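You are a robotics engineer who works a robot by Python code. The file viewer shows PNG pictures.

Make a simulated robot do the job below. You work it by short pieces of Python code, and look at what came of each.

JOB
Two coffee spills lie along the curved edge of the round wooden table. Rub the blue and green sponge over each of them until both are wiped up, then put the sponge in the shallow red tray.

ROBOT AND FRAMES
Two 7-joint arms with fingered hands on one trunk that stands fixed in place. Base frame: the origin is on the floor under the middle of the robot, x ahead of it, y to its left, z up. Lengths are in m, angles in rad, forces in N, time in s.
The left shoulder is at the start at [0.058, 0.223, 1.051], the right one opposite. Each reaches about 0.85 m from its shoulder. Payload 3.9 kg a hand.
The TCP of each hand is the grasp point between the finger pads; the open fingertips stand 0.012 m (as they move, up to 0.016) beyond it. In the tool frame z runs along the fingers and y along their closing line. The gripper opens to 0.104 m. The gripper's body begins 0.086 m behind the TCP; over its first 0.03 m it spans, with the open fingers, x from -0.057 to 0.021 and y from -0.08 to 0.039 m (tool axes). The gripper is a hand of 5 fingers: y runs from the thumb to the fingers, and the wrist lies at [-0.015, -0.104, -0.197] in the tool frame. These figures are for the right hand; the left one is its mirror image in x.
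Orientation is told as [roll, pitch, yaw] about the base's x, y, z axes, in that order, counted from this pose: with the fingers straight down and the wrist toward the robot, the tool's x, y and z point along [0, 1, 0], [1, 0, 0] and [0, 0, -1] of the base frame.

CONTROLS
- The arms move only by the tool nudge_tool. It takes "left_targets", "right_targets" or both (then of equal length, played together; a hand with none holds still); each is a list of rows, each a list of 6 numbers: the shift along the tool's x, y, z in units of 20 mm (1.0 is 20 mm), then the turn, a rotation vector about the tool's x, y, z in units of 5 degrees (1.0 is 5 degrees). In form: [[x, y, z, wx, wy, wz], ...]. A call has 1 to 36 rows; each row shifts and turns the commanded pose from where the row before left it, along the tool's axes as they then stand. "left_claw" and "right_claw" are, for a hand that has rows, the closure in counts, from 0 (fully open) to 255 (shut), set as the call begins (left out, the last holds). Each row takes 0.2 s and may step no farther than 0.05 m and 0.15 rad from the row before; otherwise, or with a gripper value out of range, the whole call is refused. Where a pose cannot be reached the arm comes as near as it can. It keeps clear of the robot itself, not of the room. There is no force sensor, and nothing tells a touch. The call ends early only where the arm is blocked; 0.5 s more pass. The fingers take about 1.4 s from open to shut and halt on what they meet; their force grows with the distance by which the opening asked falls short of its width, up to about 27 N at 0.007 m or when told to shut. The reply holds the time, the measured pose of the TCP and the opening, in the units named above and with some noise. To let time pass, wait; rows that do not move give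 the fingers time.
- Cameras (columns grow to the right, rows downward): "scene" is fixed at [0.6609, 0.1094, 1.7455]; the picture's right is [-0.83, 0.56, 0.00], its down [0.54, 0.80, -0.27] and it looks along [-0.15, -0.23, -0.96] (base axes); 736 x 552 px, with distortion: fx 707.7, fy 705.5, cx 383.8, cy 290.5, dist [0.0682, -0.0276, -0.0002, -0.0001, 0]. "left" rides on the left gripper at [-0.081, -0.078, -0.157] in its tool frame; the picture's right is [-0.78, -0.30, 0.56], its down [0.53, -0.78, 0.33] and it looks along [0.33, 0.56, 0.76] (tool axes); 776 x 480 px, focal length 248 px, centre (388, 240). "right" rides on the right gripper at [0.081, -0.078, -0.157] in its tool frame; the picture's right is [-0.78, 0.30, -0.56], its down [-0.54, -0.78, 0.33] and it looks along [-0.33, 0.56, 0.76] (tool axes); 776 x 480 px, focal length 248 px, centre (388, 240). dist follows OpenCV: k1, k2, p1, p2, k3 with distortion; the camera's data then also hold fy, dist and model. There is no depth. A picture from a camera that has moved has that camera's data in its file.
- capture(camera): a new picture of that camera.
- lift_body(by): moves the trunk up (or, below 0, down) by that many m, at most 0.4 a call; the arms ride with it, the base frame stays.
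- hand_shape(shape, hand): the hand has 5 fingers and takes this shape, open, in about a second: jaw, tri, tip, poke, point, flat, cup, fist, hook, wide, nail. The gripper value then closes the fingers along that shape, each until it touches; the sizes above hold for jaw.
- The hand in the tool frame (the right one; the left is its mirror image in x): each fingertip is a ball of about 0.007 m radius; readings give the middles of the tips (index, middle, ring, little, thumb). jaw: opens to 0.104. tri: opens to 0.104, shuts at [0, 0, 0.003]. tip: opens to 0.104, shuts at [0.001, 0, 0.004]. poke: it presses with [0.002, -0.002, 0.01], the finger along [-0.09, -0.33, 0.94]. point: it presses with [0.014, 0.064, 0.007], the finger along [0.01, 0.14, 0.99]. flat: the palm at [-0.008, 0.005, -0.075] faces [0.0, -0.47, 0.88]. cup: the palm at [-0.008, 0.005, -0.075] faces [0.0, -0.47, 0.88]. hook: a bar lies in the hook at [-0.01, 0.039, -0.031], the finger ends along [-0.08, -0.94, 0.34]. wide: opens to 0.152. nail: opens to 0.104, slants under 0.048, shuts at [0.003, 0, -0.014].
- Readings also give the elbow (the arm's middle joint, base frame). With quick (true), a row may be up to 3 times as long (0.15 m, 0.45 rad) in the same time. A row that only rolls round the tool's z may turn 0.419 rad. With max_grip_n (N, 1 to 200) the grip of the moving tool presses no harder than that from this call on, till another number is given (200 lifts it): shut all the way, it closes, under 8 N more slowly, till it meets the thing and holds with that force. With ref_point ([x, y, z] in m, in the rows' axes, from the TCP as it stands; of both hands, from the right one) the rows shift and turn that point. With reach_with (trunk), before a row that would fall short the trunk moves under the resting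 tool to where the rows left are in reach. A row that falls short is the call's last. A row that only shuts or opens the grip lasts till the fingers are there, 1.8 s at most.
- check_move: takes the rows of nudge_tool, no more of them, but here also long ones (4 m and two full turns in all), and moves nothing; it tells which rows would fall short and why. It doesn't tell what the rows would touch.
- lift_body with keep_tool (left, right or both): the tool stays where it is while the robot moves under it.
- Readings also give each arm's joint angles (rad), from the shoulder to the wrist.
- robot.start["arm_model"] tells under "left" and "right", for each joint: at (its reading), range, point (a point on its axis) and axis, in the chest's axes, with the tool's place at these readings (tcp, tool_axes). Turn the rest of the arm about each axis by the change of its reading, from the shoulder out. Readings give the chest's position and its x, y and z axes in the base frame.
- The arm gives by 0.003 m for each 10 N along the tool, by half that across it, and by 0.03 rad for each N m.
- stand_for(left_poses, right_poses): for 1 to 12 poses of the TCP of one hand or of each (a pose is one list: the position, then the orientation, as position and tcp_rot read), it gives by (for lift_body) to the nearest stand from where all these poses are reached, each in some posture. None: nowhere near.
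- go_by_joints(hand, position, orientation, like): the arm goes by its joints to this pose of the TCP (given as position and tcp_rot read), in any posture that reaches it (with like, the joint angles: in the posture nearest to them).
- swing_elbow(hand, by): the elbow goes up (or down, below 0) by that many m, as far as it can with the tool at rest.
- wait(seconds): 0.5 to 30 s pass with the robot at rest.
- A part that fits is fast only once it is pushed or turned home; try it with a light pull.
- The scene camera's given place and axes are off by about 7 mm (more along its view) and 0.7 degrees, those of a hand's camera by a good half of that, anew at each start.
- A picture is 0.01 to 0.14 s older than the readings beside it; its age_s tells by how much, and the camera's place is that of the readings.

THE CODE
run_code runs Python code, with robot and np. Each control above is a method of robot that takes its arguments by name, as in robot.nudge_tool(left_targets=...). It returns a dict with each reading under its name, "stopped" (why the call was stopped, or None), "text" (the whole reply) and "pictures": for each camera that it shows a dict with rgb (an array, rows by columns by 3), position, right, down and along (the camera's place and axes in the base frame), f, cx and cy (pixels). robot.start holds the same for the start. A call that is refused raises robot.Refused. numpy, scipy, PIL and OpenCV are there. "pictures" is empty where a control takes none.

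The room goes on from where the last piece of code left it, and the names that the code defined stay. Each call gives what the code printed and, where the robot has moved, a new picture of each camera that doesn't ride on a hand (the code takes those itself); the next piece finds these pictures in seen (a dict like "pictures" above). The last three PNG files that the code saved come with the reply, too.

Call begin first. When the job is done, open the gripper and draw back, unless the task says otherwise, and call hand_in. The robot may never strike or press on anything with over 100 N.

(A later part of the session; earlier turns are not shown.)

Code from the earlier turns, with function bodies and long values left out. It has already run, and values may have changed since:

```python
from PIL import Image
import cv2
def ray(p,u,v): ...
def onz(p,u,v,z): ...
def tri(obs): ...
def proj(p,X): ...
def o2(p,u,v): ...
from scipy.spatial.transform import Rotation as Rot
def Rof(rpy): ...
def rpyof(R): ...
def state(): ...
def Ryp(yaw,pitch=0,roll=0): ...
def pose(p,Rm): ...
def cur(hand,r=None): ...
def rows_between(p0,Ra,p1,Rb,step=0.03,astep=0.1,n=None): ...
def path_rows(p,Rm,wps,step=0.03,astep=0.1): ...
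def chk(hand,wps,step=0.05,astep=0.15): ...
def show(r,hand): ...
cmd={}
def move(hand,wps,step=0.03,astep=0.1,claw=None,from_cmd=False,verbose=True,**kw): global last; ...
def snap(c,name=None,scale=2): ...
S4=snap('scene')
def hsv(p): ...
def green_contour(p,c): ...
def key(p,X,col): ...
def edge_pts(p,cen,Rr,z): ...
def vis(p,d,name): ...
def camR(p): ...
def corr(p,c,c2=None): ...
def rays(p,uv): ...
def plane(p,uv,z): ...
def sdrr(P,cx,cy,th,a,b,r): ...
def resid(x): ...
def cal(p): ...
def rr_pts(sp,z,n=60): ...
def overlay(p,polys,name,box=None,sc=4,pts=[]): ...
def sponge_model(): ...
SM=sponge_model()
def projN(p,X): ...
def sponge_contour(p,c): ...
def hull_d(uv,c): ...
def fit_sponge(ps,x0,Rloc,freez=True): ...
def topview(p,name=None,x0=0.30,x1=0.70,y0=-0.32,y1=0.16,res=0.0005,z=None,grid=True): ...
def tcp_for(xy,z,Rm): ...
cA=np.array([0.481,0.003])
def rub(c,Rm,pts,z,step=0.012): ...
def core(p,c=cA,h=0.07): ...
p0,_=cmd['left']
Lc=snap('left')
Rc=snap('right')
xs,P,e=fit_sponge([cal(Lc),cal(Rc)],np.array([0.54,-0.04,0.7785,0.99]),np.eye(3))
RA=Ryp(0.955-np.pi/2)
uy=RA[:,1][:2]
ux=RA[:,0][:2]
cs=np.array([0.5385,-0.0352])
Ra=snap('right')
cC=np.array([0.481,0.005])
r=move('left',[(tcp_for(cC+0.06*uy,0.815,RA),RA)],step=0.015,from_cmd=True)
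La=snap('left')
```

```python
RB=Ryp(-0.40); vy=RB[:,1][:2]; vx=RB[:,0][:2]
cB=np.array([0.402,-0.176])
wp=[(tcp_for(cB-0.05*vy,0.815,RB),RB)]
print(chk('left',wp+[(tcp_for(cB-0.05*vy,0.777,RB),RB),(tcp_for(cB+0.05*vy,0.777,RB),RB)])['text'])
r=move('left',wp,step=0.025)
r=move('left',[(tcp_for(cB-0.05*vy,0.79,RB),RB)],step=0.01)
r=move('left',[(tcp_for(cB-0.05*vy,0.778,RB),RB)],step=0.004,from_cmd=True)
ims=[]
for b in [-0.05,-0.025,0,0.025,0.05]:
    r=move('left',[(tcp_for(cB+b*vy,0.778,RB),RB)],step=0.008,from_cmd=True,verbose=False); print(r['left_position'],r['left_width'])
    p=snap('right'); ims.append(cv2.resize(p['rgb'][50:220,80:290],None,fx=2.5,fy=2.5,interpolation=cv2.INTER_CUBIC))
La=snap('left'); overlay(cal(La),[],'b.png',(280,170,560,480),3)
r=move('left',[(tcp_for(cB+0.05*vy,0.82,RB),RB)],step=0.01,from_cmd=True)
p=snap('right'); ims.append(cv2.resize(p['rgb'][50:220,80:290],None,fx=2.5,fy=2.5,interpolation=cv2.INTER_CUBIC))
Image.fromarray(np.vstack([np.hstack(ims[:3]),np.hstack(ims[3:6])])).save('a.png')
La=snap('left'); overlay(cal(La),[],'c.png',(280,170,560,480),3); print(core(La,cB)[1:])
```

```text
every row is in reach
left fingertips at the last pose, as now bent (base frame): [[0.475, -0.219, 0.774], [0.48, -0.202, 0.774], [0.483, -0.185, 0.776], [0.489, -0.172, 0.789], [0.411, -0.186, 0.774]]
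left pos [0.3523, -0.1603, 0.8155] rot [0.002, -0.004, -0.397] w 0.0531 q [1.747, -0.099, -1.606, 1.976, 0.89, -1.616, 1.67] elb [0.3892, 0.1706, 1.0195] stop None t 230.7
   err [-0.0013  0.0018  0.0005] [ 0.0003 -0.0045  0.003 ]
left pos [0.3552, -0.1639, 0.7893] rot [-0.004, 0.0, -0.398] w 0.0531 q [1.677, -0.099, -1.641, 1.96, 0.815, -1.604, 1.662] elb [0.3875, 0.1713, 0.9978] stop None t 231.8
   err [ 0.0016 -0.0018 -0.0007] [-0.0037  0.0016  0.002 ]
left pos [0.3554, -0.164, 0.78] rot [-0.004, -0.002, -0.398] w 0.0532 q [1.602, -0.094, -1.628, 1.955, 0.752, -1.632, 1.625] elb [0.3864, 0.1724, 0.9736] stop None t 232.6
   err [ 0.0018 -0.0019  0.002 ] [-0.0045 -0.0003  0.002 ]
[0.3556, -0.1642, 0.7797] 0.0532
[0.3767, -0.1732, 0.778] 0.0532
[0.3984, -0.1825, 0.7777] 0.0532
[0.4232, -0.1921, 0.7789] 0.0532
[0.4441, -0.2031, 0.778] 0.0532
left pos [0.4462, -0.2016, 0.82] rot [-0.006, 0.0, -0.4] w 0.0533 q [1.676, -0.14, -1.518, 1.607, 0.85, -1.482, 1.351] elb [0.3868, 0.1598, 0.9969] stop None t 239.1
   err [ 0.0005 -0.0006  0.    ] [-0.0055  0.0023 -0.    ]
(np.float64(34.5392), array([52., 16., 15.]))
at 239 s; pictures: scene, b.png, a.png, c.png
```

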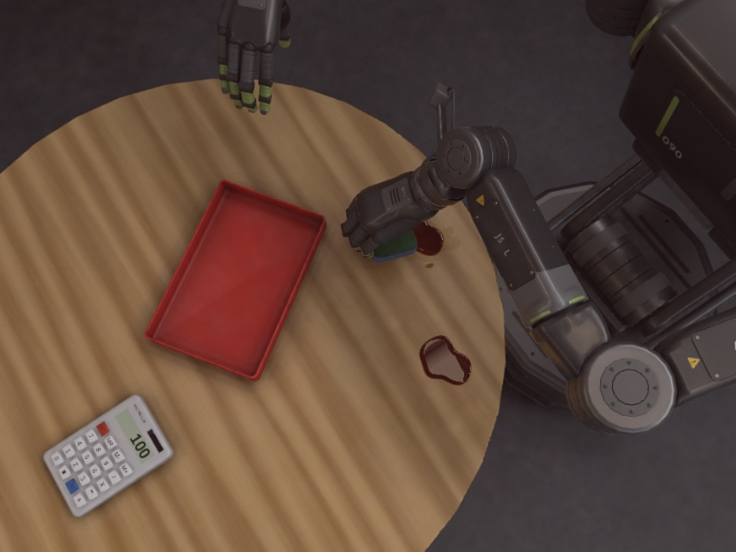

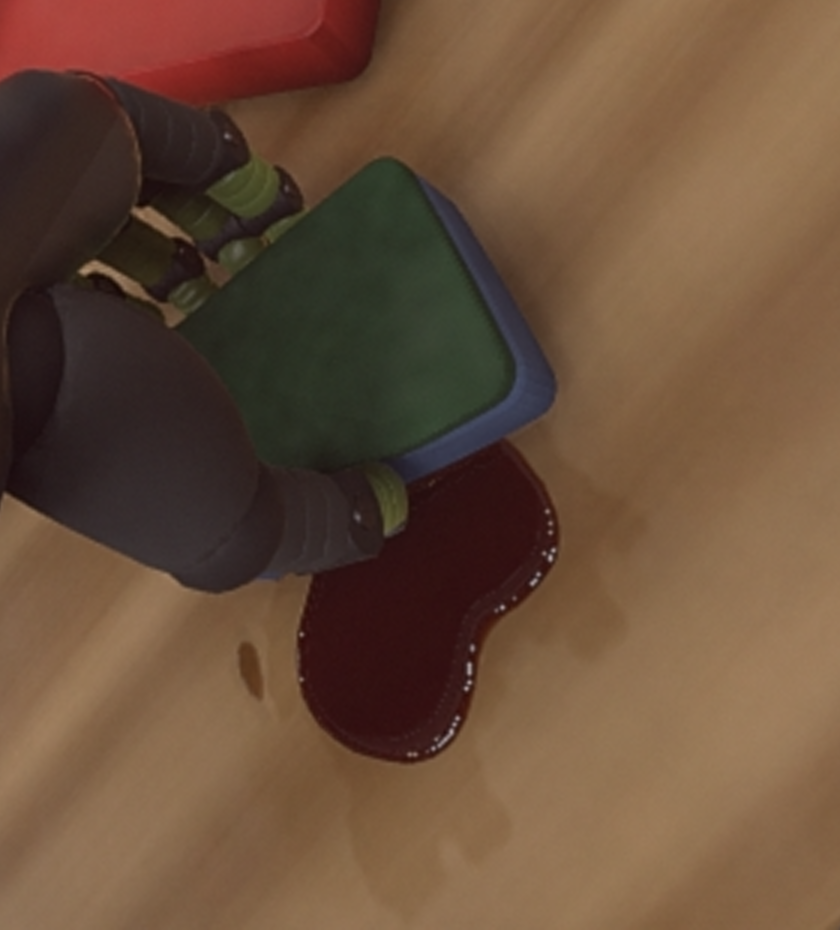

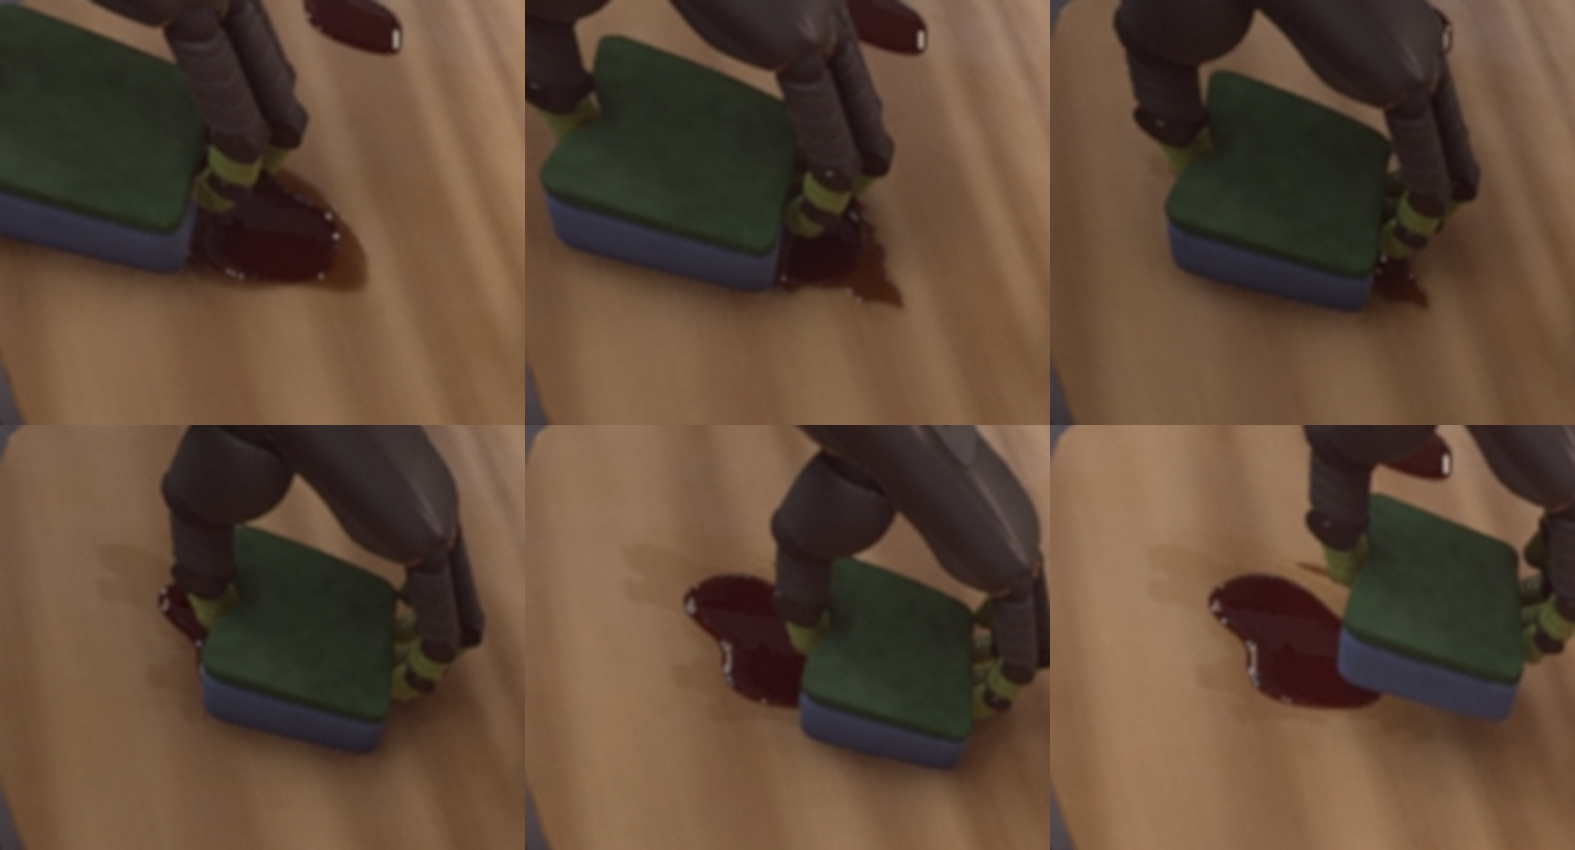

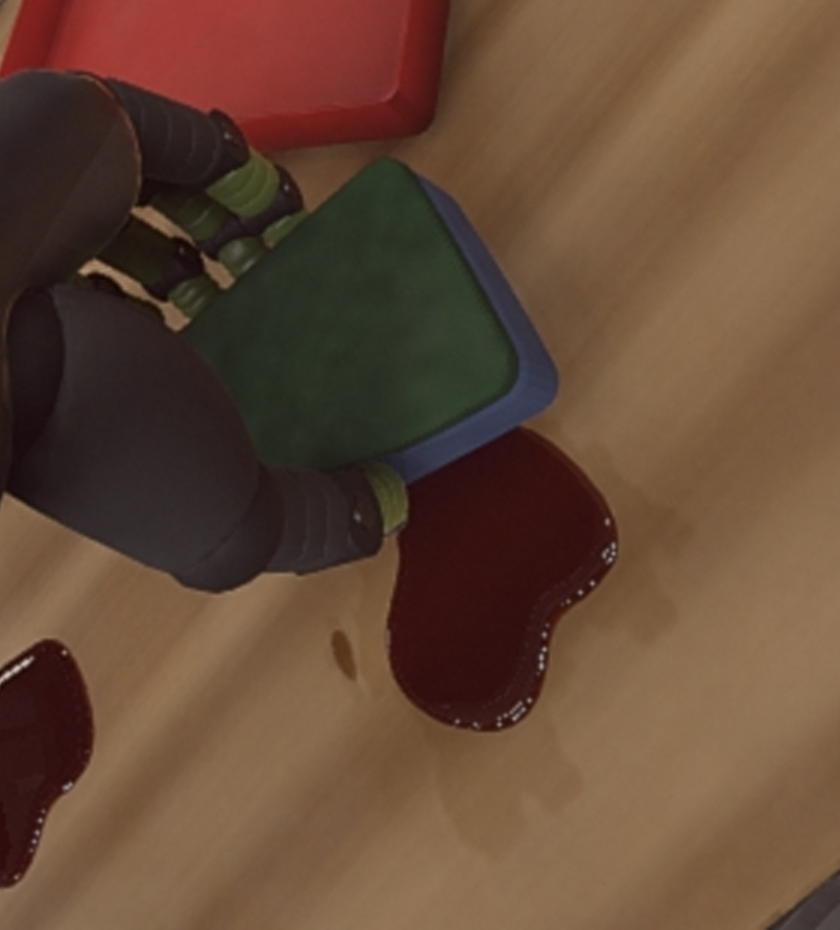

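```python
r=move('left',[(tcp_for(cB+0.045*vy,0.79,RB),RB),(tcp_for(cB+0.045*vy,0.777,RB),RB)],step=0.007,from_cmd=True)
pts=[]
for a in [0.022,0,-0.02]:
    pts+=[(a,0.045),(a,-0.045),(a,0.045)]
pts+=[(0,0.0)]+[(0.035*s,0) for s in [1,-1]*3]+[(0,0)]+[(0.016*np.cos(a),0.022*np.sin(a)) for a in np.arange(0,4*2*np.pi,np.pi/4)]+[(0,0.05)]
r=rub(cB,RB,pts,0.777,step=0.018)
r=move('left',[(tcp_for(cB+0.05*vy,0.83,RB),RB)],step=0.01,from_cmd=True)
La=snap('left'); overlay(cal(La),[],'c.png',(230,170,560,480),3); print(core(La,cB)[1:])
Ra=snap('right'); overlay(cal(Ra),[],'b.png',(80,0,370,220),4)
```

```text
left pos [0.4416, -0.2008, 0.7785] rot [-0.007, -0.001, -0.4] w 0.0533 q [1.618, -0.136, -1.595, 1.611, 0.784, -1.431, 1.396] elb [0.3813, 0.1572, 0.9799] stop None t 240.8
   err [ 0.0005 -0.0017  0.0015] [-0.0068  0.0018 -0.    ]
left pos [0.4458, -0.2025, 0.7769] rot [-0.005, 0.002, -0.401] w 0.054 q [1.616, -0.141, -1.593, 1.592, 0.789, -1.426, 1.382] elb [0.3839, 0.1588, 0.9787] stop None t 261.9
   err [ 0.0001 -0.0015 -0.0001] [-0.0038  0.0038 -0.001 ]
[[-0.0062, 0.0337, 0.0041], [0.0108, 0.0322, 0.0042], [0.0284, 0.0284, 0.0012], [0.043, 0.0291, -0.012], [-0.001, -0.0368, 0.0036]]
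left pos [0.4462, -0.2021, 0.8303] rot [-0.007, 0.0, -0.403] w 0.054 q [1.705, -0.14, -1.511, 1.609, 0.878, -1.485, 1.353] elb [0.3933, 0.1593, 1.0086] stop None t 263.5
   err [ 0.0005 -0.0011  0.0003] [-0.0064  0.0027 -0.003 ]
(np.float64(36.2896), array([49., 14., 14.]))
at 263 s; pictures: scene, c.png, b.png
```

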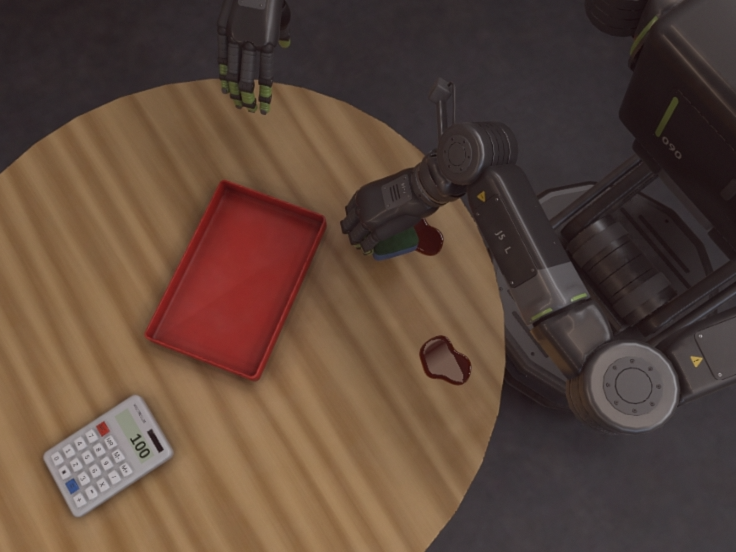

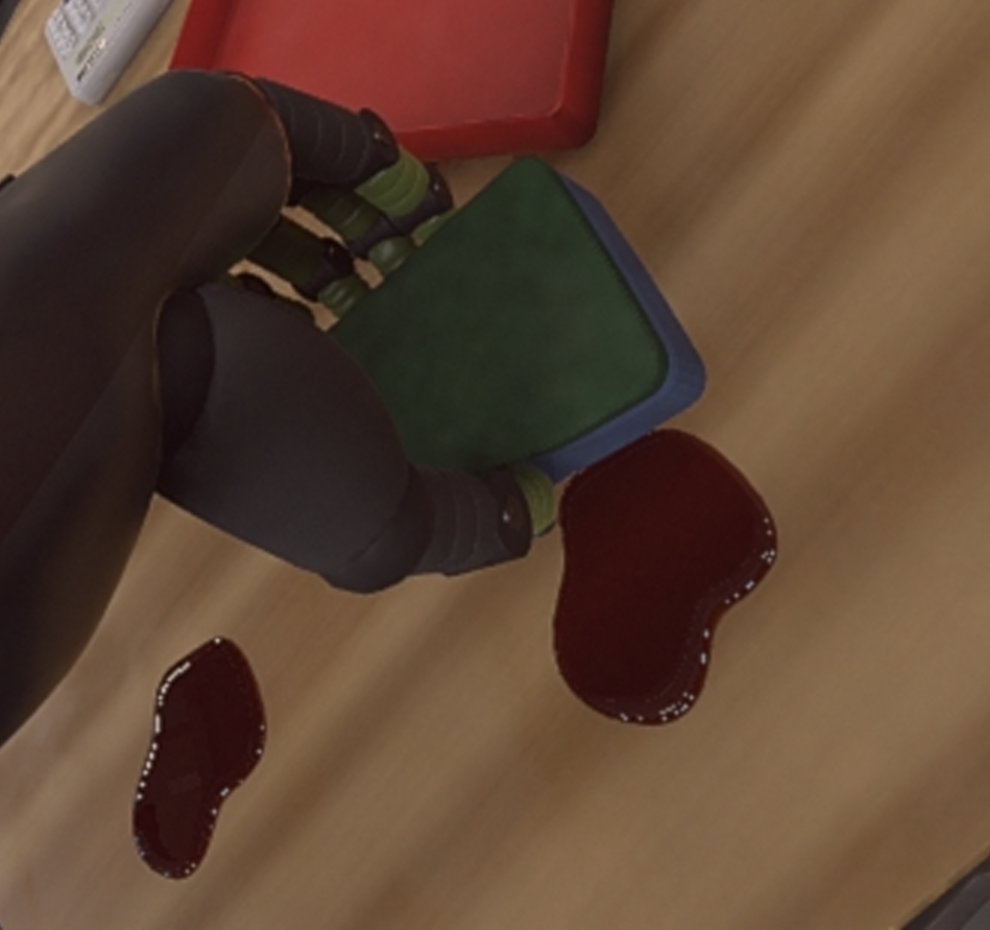

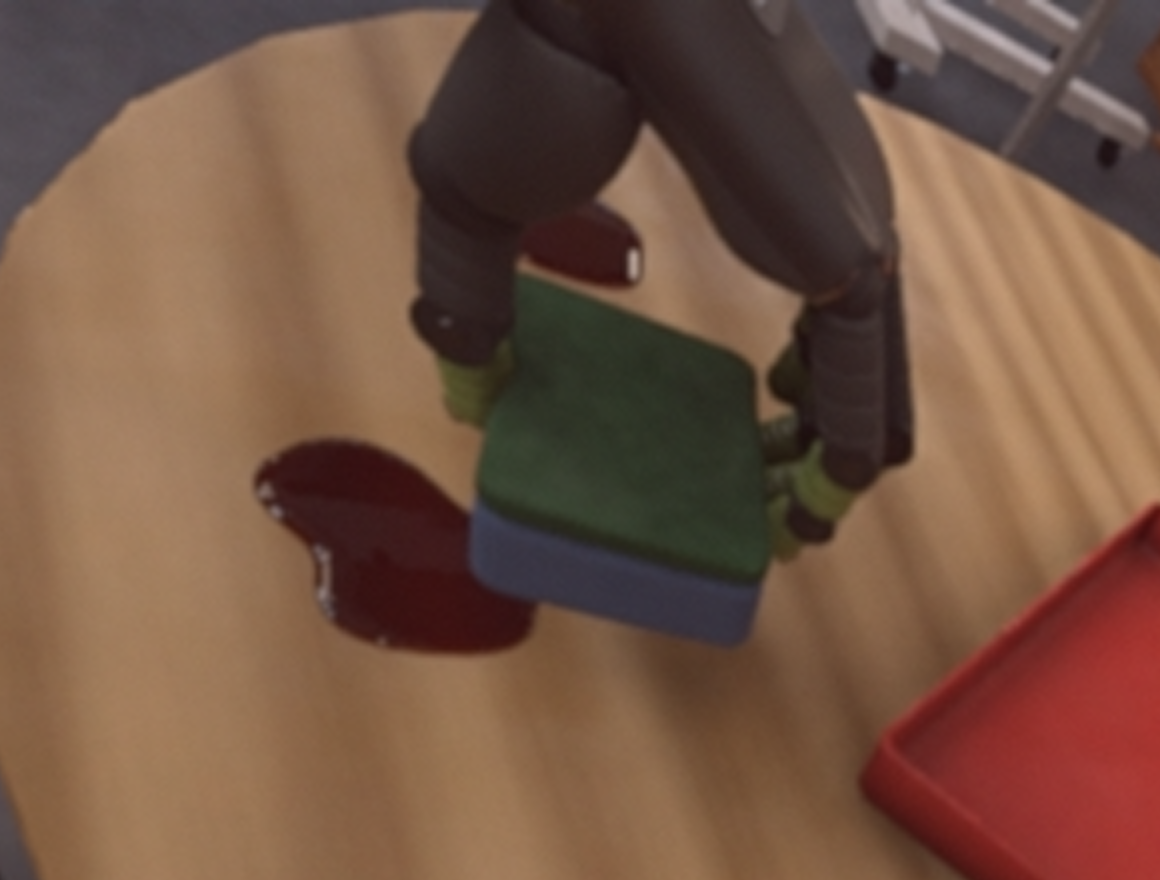

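```python
r=move('left',[(tcp_for(cB,0.80,RB),RB),(tcp_for(cB,0.7795,RB),RB)],step=0.008,from_cmd=True)
r=robot.wait(seconds=30); r=robot.wait(seconds=30); last=r
r=rub(cB,RB,[(0,-0.02),(0,0.05)],0.7795,step=0.0015)
r=move('left',[(tcp_for(cB+0.05*vy,0.83,RB),RB)],step=0.01,from_cmd=True)
La=snap('left'); overlay(cal(La),[],'c.png',(230,170,560,480),3); print(core(La,cB)[1:])
```

```text
left pos [0.4005, -0.1834, 0.7782] rot [-0.007, 0.001, -0.403] w 0.054 q [1.625, -0.105, -1.613, 1.787, 0.777, -1.522, 1.511] elb [0.3872, 0.1692, 0.9816] stop None t 266.0
   err [ 0.0008 -0.0019 -0.0013] [-0.0061  0.0037 -0.003 ]
left pos [0.4473, -0.2021, 0.7808] rot [-0.003, 0.003, -0.401] w 0.054 q [1.625, -0.14, -1.592, 1.588, 0.798, -1.422, 1.379] elb [0.3842, 0.1571, 0.9772] stop None t 338.8
   err [ 0.0016 -0.0011  0.0013] [-0.0016  0.0039 -0.001 ]
[[-0.0062, 0.0337, 0.0041], [0.0108, 0.0321, 0.0034], [0.0281, 0.0289, 0.0011], [0.043, 0.0291, -0.012], [-0.001, -0.0368, 0.0036]]
left pos [0.4478, -0.203, 0.8301] rot [-0.005, 0.001, -0.401] w 0.054 q [1.703, -0.143, -1.511, 1.6, 0.88, -1.482, 1.346] elb [0.3844, 0.1571, 1.0087] stop None t 340.4
   err [ 0.0021 -0.002   0.0001] [-0.0042  0.0029 -0.001 ]
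(np.float64(36.0384), array([55., 17., 16.]))
at 340 s; pictures: scene, c.png
```

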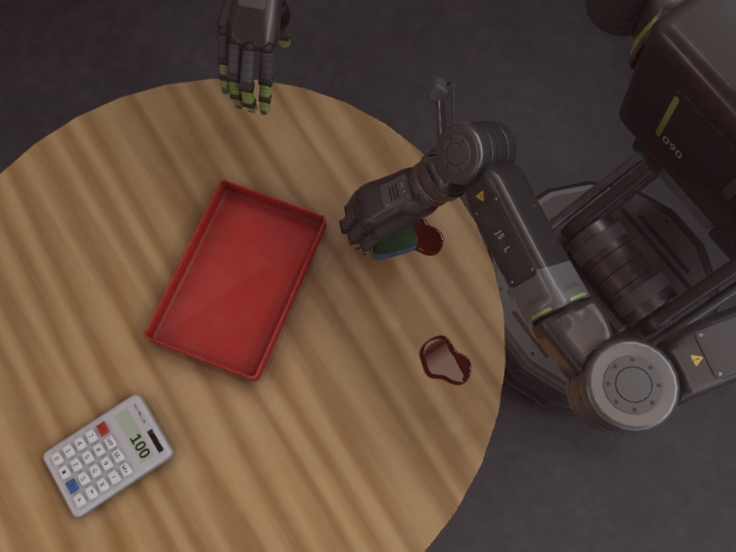

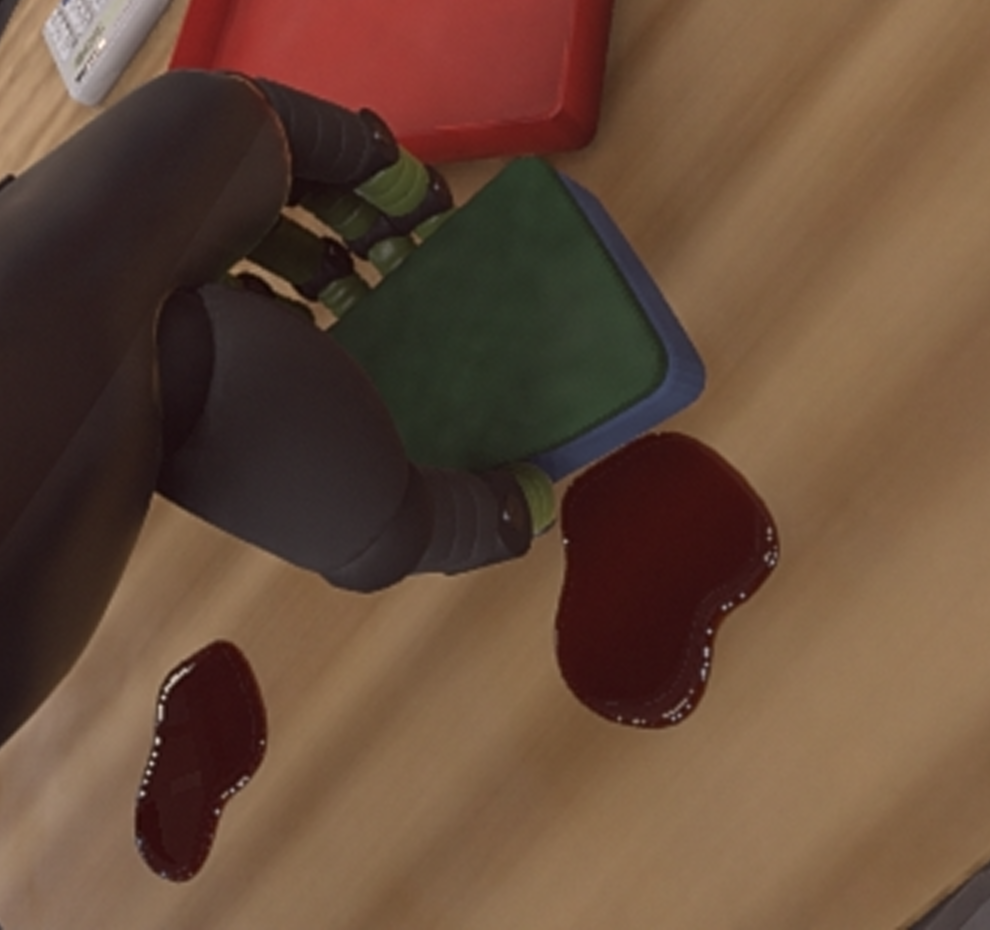

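```python
r=move('left',[(tcp_for(cA+0.05*uy-0.045*ux,0.81,RA),RA)],step=0.025,from_cmd=True)
r=move('left',[(tcp_for(cA+0.05*uy-0.045*ux,0.777,RA),RA)],step=0.007,from_cmd=True)
pts=[]
for a in [-0.05,-0.04,-0.03]:
    pts+=[(a,0.05),(a,-0.045),(a,0.05)]
r=rub(cA,RA,pts+[(-0.03,0.075),(0,0.075)],0.777,step=0.015)
La=snap('left'); overlay(cal(La),[],'a.png',(280,170,560,480),3); print(core(La,cA)[1:])
pts=[]
for a in [0.05,0.04,0.03]:
    pts+=[(a,0.05),(a,-0.045),(a,0.05)]
r=rub(cA,RA,pts+[(0.03,0.075),(0,0.075)],0.777,step=0.015)
La=snap('left'); overlay(cal(La),[],'b.png',(280,170,560,480),3); print(core(La,cA)[1:])
```

```text
left pos [0.4945, -0.0668, 0.8098] rot [-0.004, 0.003, -0.615] w 0.054 q [1.665, 0.321, -1.518, 1.848, 0.955, -1.227, 0.988] elb [0.3833, 0.3073, 0.9975] stop None t 342.1
   err [ 0.0021  0.0007 -0.0002] [-0.0015  0.0048  0.0008]
left pos [0.4937, -0.0686, 0.7779] rot [-0.002, 0.001, -0.614] w 0.054 q [1.604, 0.318, -1.55, 1.834, 0.88, -1.194, 1.002] elb [0.3773, 0.3051, 0.9766] stop None t 343.4
   err [ 0.0013 -0.0011  0.0009] [-0.0011  0.002   0.0018]
left pos [0.5403, -0.0475, 0.7771] rot [-0.004, 0.003, -0.614] w 0.0539 q [1.606, 0.354, -1.532, 1.703, 0.953, -1.105, 0.845] elb [0.3778, 0.3197, 0.9775] stop None t 354.2
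   err [ 0.0015 -0.0023  0.0001] [-0.0015  0.0048  0.0018]
[[-0.0053, 0.0342, 0.0043], [0.011, 0.0308, 0.0045], [0.0282, 0.0271, 0.0012], [0.043, 0.0291, -0.012], [-0.0019, -0.0373, 0.0027]]
(np.float64(36.9072), array([49., 16., 16.]))
left pos [0.5409, -0.0459, 0.7784] rot [0.0, 0.005, -0.613] w 0.0541 q [1.627, 0.356, -1.55, 1.707, 0.963, -1.098, 0.853] elb [0.3765, 0.3164, 0.9823] stop None t 365.5
   err [ 0.0021 -0.0007  0.0014] [0.0029 0.0041 0.0028]
[[-0.0056, 0.0359, 0.0047], [0.0112, 0.0305, 0.0044], [0.0276, 0.0285, 0.0008], [0.043, 0.0291, -0.012], [-0.0003, -0.0368, 0.0032]]
(np.float64(36.8528), array([46., 15., 15.]))
at 365 s; pictures: scene, a.png, b.png
```

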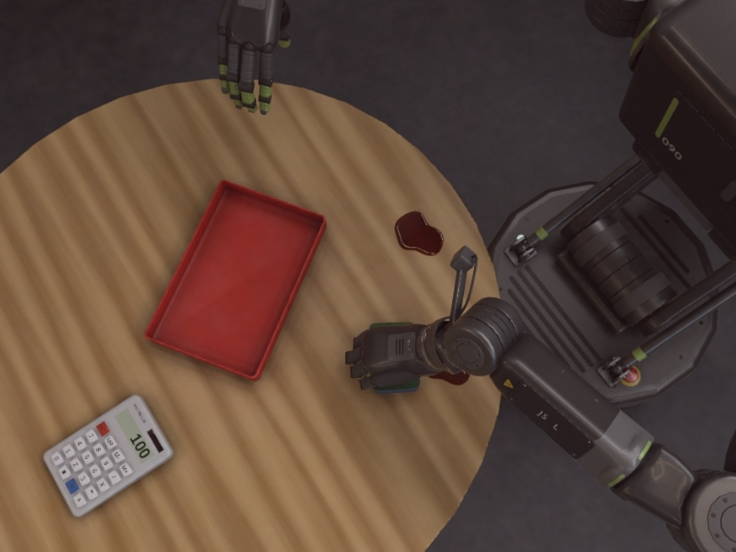

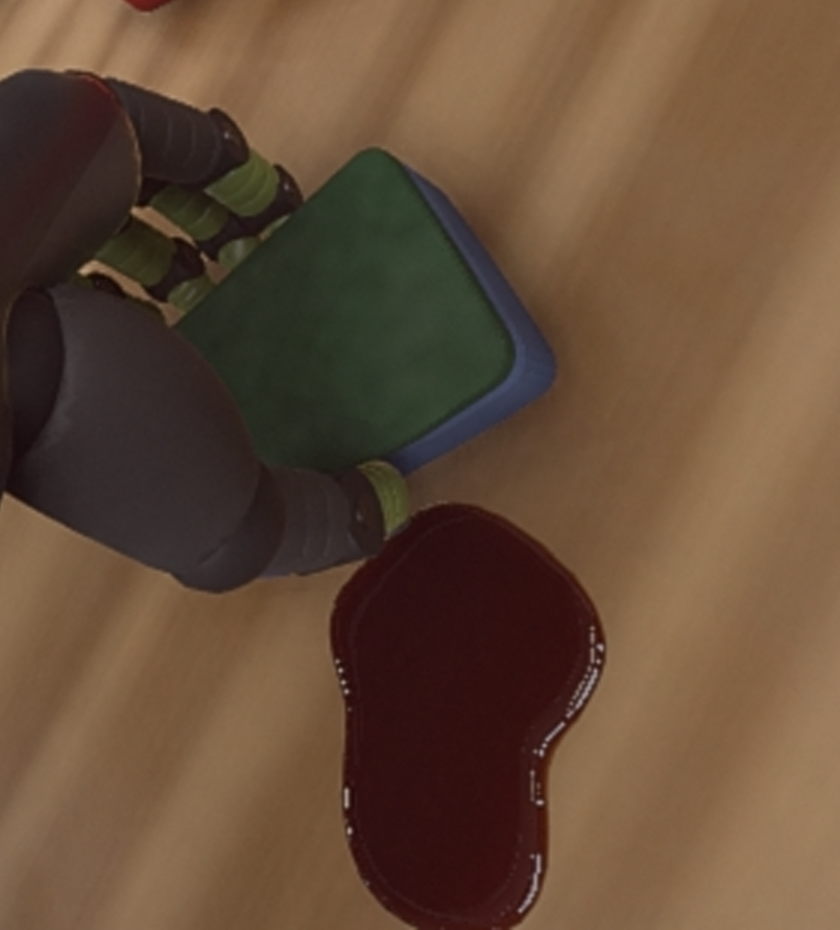

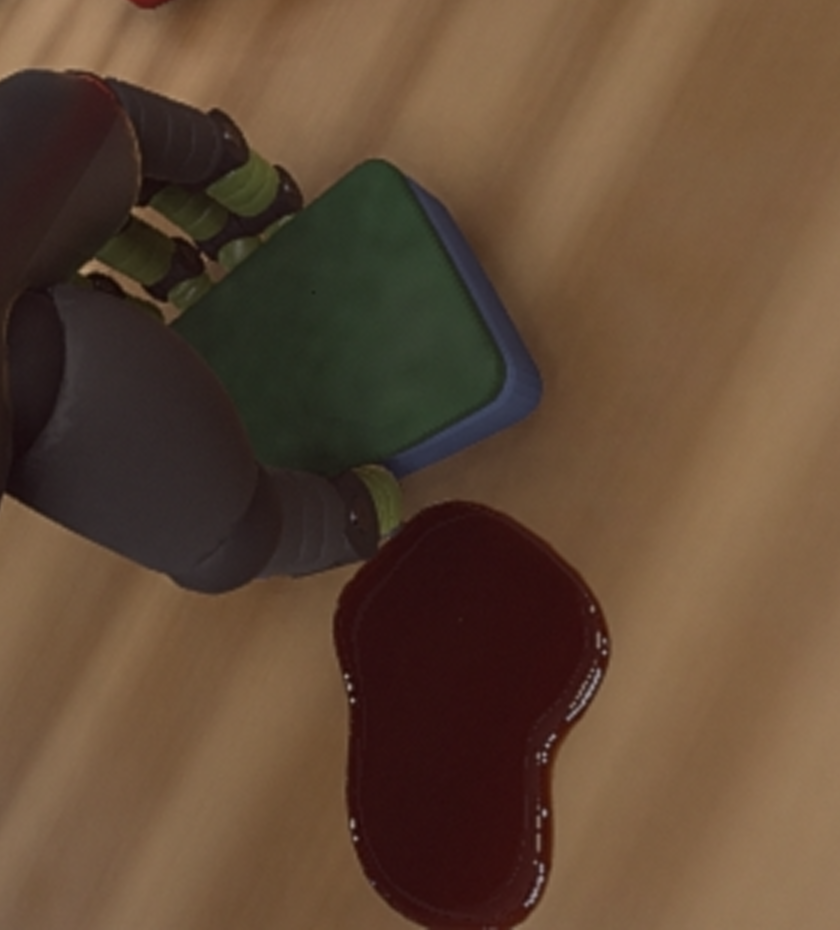

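```python
pts=[(0,0.055)]+[(0,b) for b in [-0.04,0.055]*8]+[(0,0.075)]
r=rub(cA,RA,pts,0.777,step=0.048)
La=snap('left'); overlay(cal(La),[],'a.png',(280,170,560,480),3); print(core(La,cA)[1:])
r=robot.nudge_tool(left_targets=[[0]*6]*3,left_claw=88); last=r; print(r['left_width'])
pts=[(0,b) for b in [-0.03,0.05]*3]+[(0,0.08)]
r=rub(cA,RA,pts,0.779,step=0.01)
La=snap('left'); overlay(cal(La),[],'b.png',(280,170,560,480),3); print(core(La,cA)[1:])
```

```text
left pos [0.5405, -0.0465, 0.7759] rot [-0.002, 0.008, -0.615] w 0.054 q [1.623, 0.356, -1.548, 1.705, 0.967, -1.1, 0.85] elb [0.3751, 0.3187, 0.9832] stop None t 372.6
   err [ 0.0017 -0.0013 -0.0011] [0.003  0.0077 0.0008]
[[-0.0056, 0.0359, 0.0047], [0.0106, 0.0328, 0.0041], [0.028, 0.028, 0.0009], [0.043, 0.0291, -0.012], [-0.0011, -0.0366, 0.002]]
(np.float64(36.8352), array([52., 17., 17.]))
0.0688
left pos [0.5459, -0.0498, 0.7783] rot [-0.003, 0.004, -0.615] w 0.0678 q [1.632, 0.342, -1.559, 1.679, 0.974, -1.082, 0.845] elb [0.3789, 0.3144, 0.9857] stop None t 385.5
   err [ 0.0031 -0.0017 -0.0007] [-0.0001  0.005   0.0008]
[[-0.0058, 0.0408, 0.004], [0.0113, 0.0412, 0.0037], [0.027, 0.042, 0.0003], [0.0416, 0.0426, -0.0135], [0.0002, -0.0416, 0.0031]]
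(np.float64(26.6416), array([44., 15., 15.]))
at 385 s; pictures: scene, a.png, b.png
```

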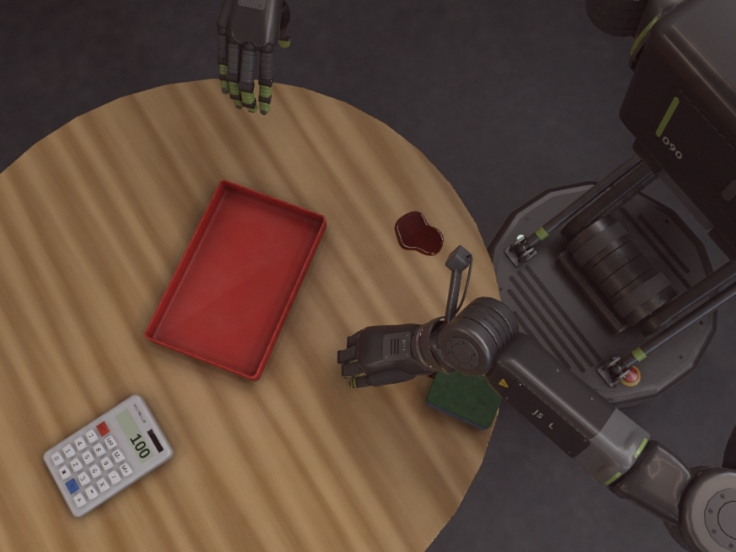

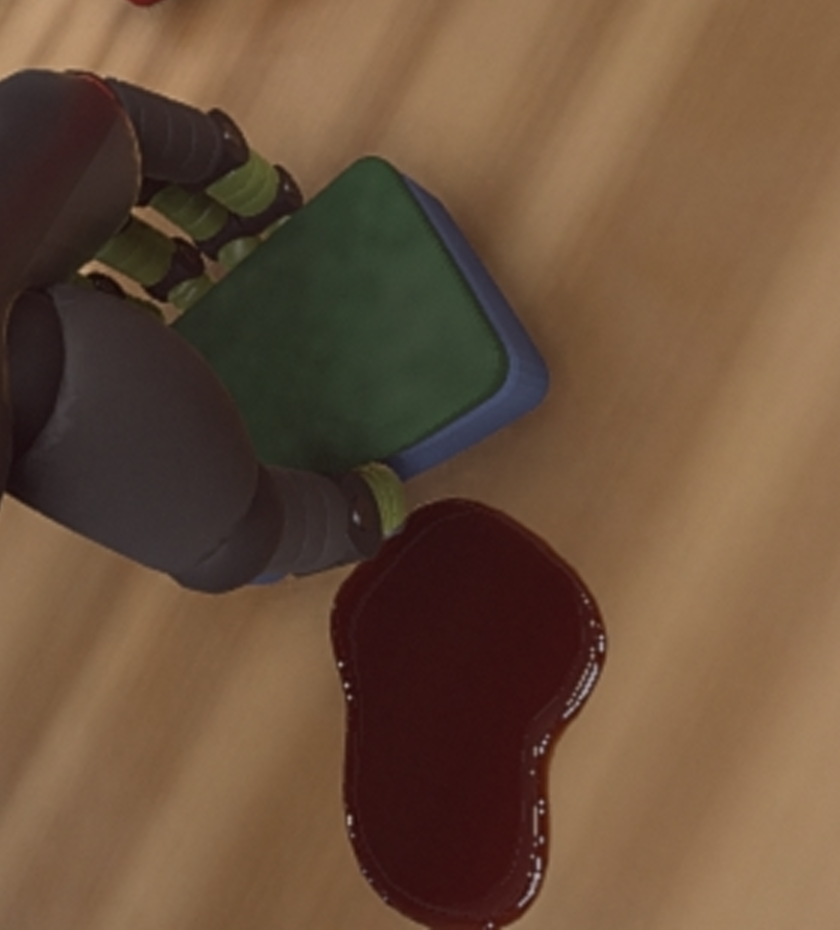

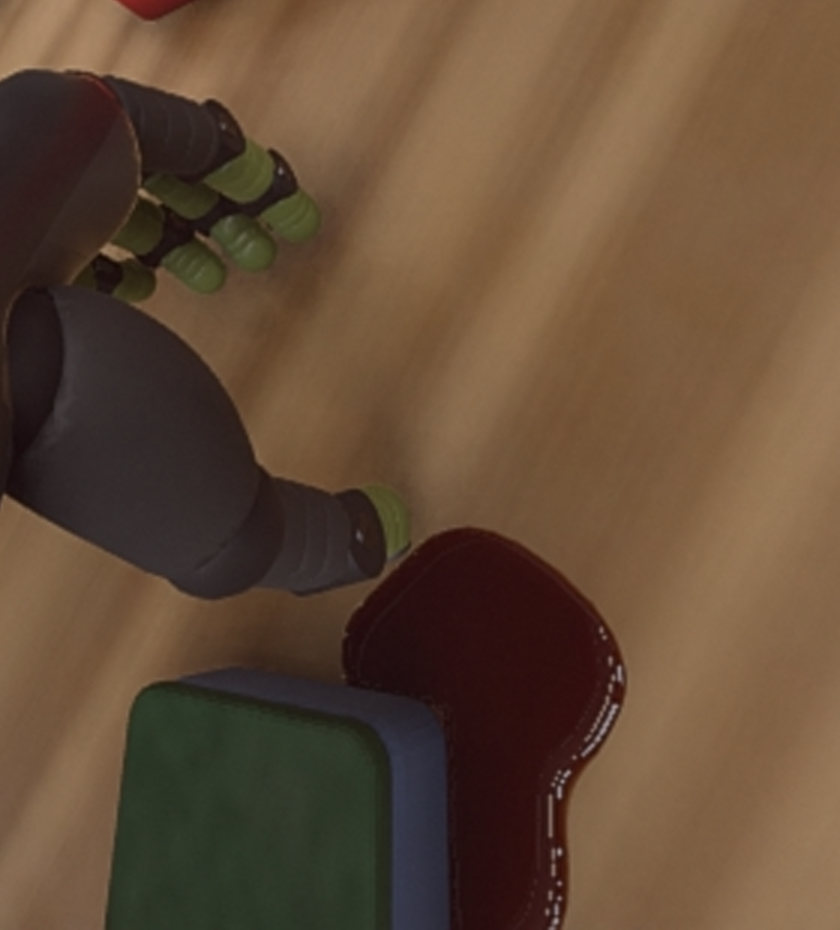

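```python
p0,_=cur('left')
r=move('left',[([p0[0],p0[1],0.86],RA)],step=0.015,claw=0)
r=move('left',[([0.50,0.03,0.87],RA)],step=0.015)
Lc=snap('left','a'); Rc=snap('right')
c0=onz(cal(S4),466,398,0.793); print(c0)
xs,P,e=fit_sponge([cal(Lc),cal(Rc)],np.array([c0[0],c0[1],0.7785,2.2]),np.eye(3)); print(xs,e)
overlay(cal(Lc),[P[:20],P[20:]],'a.png',(280,170,620,480),3)
overlay(cal(Rc),[P[:20],P[20:]],'b.png',(130,0,320,110),5)
```

```text
left pos [0.5448, -0.0483, 0.8593] rot [-0.003, 0.002, -0.613] w 0.1019 q [1.765, 0.346, -1.471, 1.695, 1.131, -1.194, 0.803] elb [0.3815, 0.3143, 1.0276] stop None t 387.1
   err [-0.0011  0.0015 -0.0007] [-0.0013  0.0034  0.0028]
left pos [0.5006, 0.0297, 0.8697] rot [0.0, -0.007, -0.623] w 0.1019 q [1.775, 0.616, -1.443, 1.991, 1.166, -1.213, 0.813] elb [0.3479, 0.3937, 1.0298] stop None t 389.0
   err [ 0.0006 -0.0003 -0.0003] [-0.0041 -0.0057 -0.0072]
[0.4902 0.0625 0.793 ]
[0.4882 0.0578 0.7812 2.1108] 2.1554480358893713
at 389 s; pictures: scene, a.png, b.png
```

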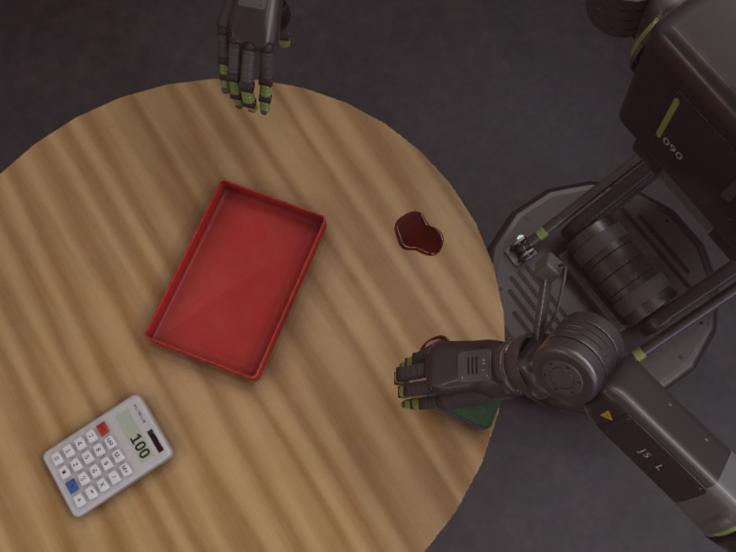

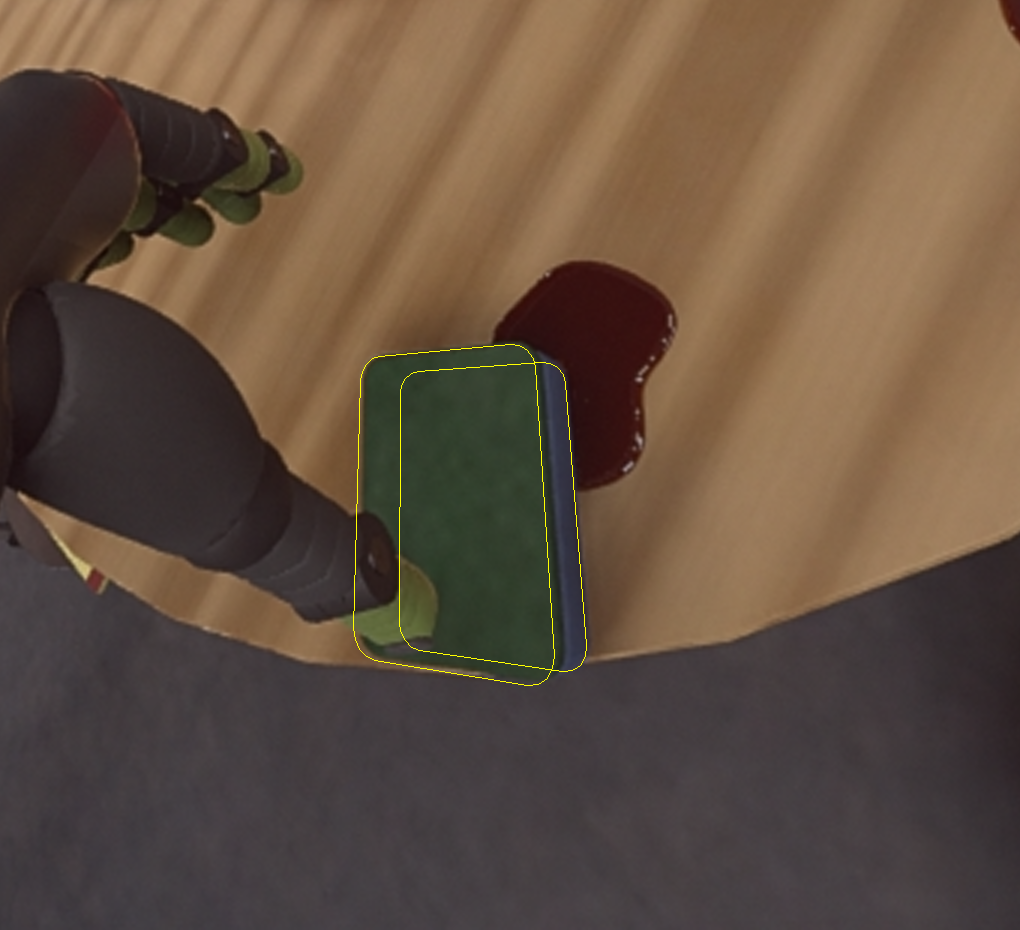

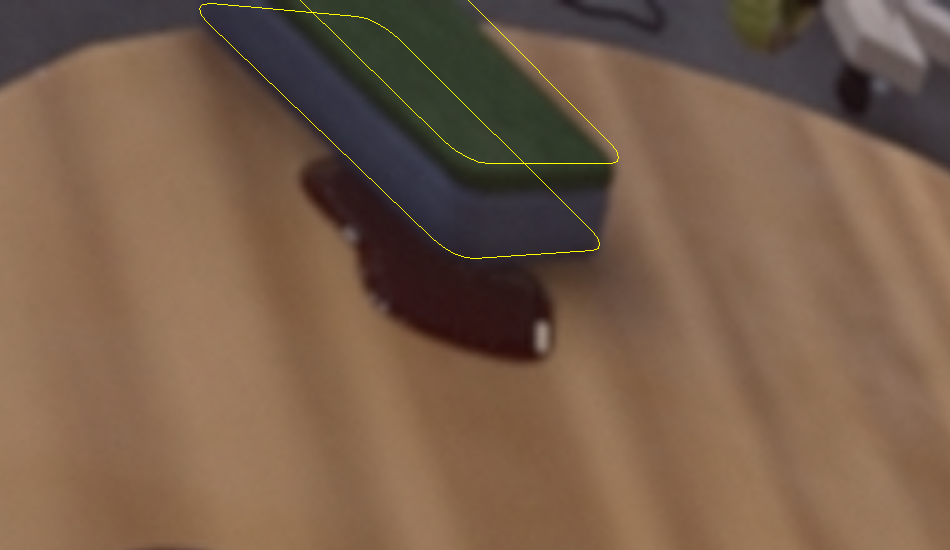

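```python
RC=Ryp(2.115-np.pi/2); cs=np.array([0.4875,0.0575])
wp=[(tcp_for(cs,0.86,RC),RC)]
print(chk('left',wp+[(tcp_for(cs,0.78,RC),RC)],step=0.02)['text'])
r=move('left',wp,step=0.015)
Lc=snap('left'); Rc=snap('right')
xs,P,e=fit_sponge([cal(Lc)],np.array([cs[0],cs[1],0.7785,2.11]),np.eye(3)); print(xs,e)
P0=(SM@Rot.from_euler('z',2.115).as_matrix().T)+[cs[0],cs[1],0.7785]
overlay(cal(Lc),[P0[:20],P0[20:]],'a.png',(280,170,620,480),3)
```

```text
every row is in reach
left fingertips at the last pose, as now bent (base frame): [[0.543, 0.077, 0.777], [0.535, 0.092, 0.776], [0.527, 0.106, 0.78], [0.516, 0.118, 0.798], [0.44, 0.021, 0.778]]
left pos [0.4894, 0.0529, 0.8602] rot [0.001, 0.001, 0.542] w 0.1019 q [1.941, 0.344, -1.662, 1.943, 1.157, -1.819, 2.084] elb [0.3763, 0.313, 1.0815] stop None t 392.0
   err [-0.0012  0.0005  0.0002] [ 0.0003  0.0014 -0.0022]
[0.4884 0.0635 0.771  2.1166] 0.3641402280641728
at 392 s; pictures: scene, a.png
```

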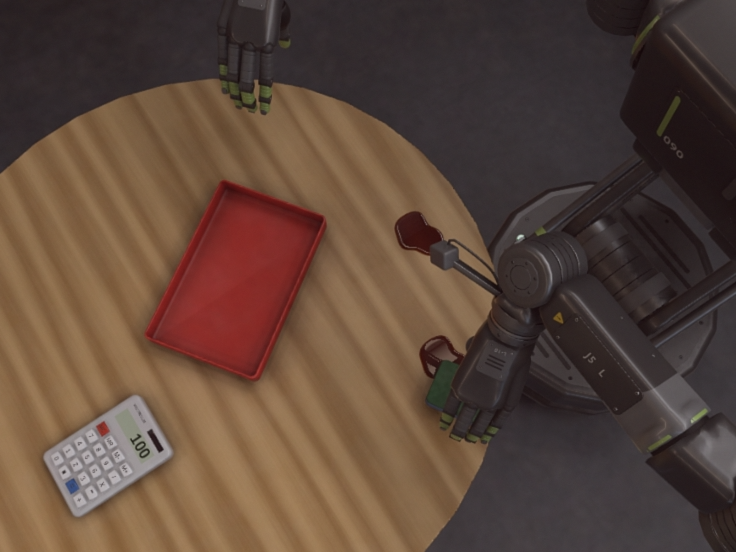

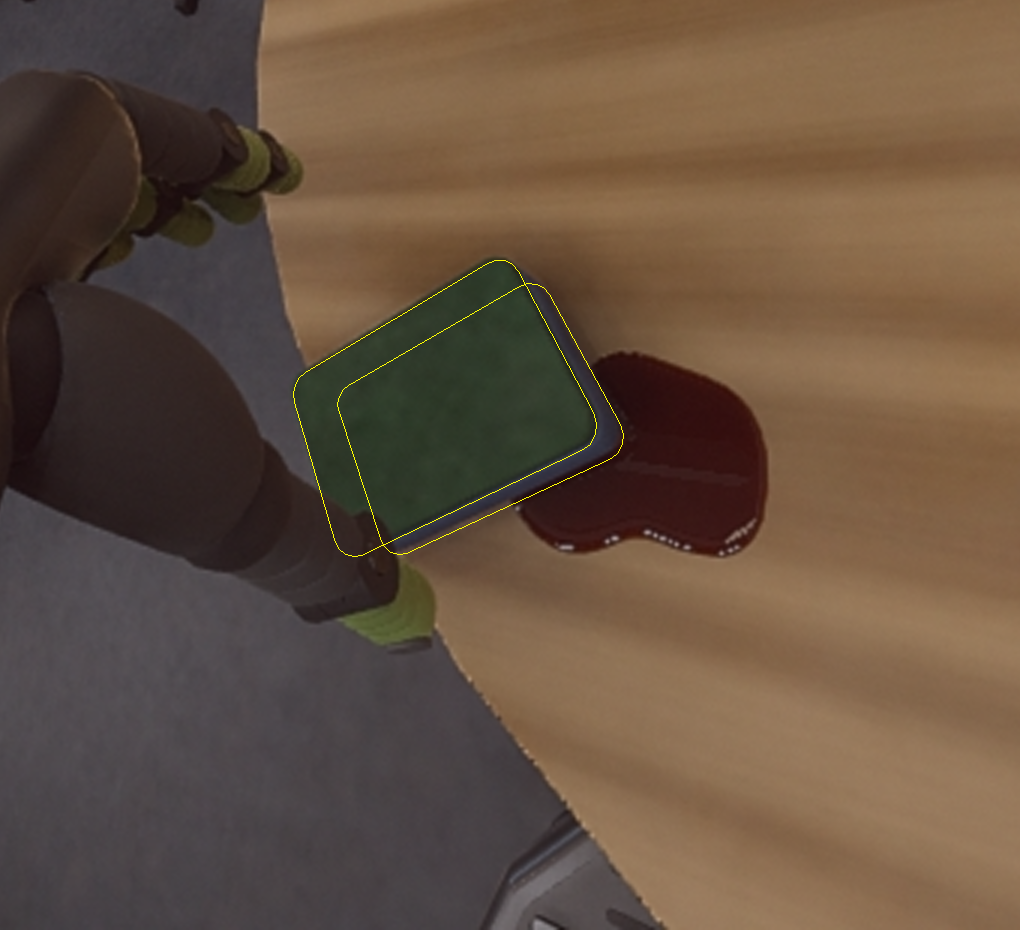

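```python
cs=np.array([0.488,0.058])
r=move('left',[(tcp_for(cs,0.80,RC),RC)],step=0.012)
r=move('left',[(tcp_for(cs,0.781,RC),RC)],step=0.005)
for cl in [85,132]:
    r=robot.nudge_tool(left_targets=[[0]*6]*3,left_claw=cl,max_grip_n=9); last=r; print(cl,r['left_width'],r['left_position'],r['left_fingertips'])
r=robot.wait(seconds=2); last=r; print(r['left_width'],r['left_position'],r['left_fingertips'])
r=move('left',[(tcp_for(cs+[0.003,-0.003],0.80,RC),RC)],step=0.005,from_cmd=True)
La=snap('left'); overlay(cal(La),[],'a.png',(280,170,560,480),3)
if 0.03<last['left_width']<0.06:
    r=move('left',[(tcp_for([0.56,-0.02],0.83,RC),RC),(tcp_for([0.57,-0.03],0.84,RA),RA)],step=0.015,from_cmd=True)
La=snap('left'); overlay(cal(La),[],'b.png',(280,170,560,480),3)
```

```text
left pos [0.4922, 0.0515, 0.7997] rot [0.002, 0.002, 0.542] w 0.1019 q [1.902, 0.319, -1.803, 1.939, 1.084, -1.712, 2.166] elb [0.387, 0.3096, 1.0615] stop None t 393.6
   err [ 0.0011 -0.0014 -0.0003] [ 0.0007  0.0027 -0.0022]
left pos [0.4908, 0.0521, 0.7813] rot [-0.005, -0.002, 0.55] w 0.1019 q [1.866, 0.319, -1.826, 1.939, 1.04, -1.7, 2.194] elb [0.3822, 0.3066, 1.0506] stop None t 395.0
   err [-0.0003 -0.0008  0.0003] [-0.0032 -0.0043  0.0058]
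85 0.0716 [0.4908, 0.0522, 0.7812] [[-0.0057, 0.0411, 0.0038], [0.0114, 0.0409, 0.0037], [0.027, 0.042, 0.0011], [0.0426, 0.0443, -0.0126], [-0.0004, -0.0425, 0.0035]]
132 0.0596 [0.4909, 0.052, 0.7812] [[-0.0055, 0.0336, 0.0039], [0.0115, 0.0337, 0.0039], [0.0275, 0.0337, 0.0015], [0.0433, 0.0347, -0.012], [-0.0003, -0.0376, 0.0035]]
0.0437 [0.4909, 0.0519, 0.7813] [[-0.0065, 0.0276, 0.0049], [0.0113, 0.0259, 0.0039], [0.0278, 0.0215, 0.0], [0.0423, 0.0208, -0.0121], [-0.0002, -0.0365, 0.004]]
left pos [0.494, 0.0495, 0.8] rot [-0.005, -0.001, 0.552] w 0.0451 q [1.913, 0.314, -1.806, 1.934, 1.091, -1.709, 2.178] elb [0.3809, 0.3063, 1.067] stop None t 401.0
   err [-0.0001 -0.0004  0.    ] [-0.0037 -0.0035  0.0078]
left pos [0.5671, -0.035, 0.8404] rot [0.008, -0.003, -0.609] w 0.0451 q [1.909, 0.358, -1.721, 1.637, 1.229, -0.974, 0.82] elb [0.377, 0.3183, 1.0704] stop None t 405.5
   err [ 0.0006 -0.0001  0.0004] [ 0.0048 -0.0071  0.0068]
at 405 s; pictures: scene, a.png, b.png
```

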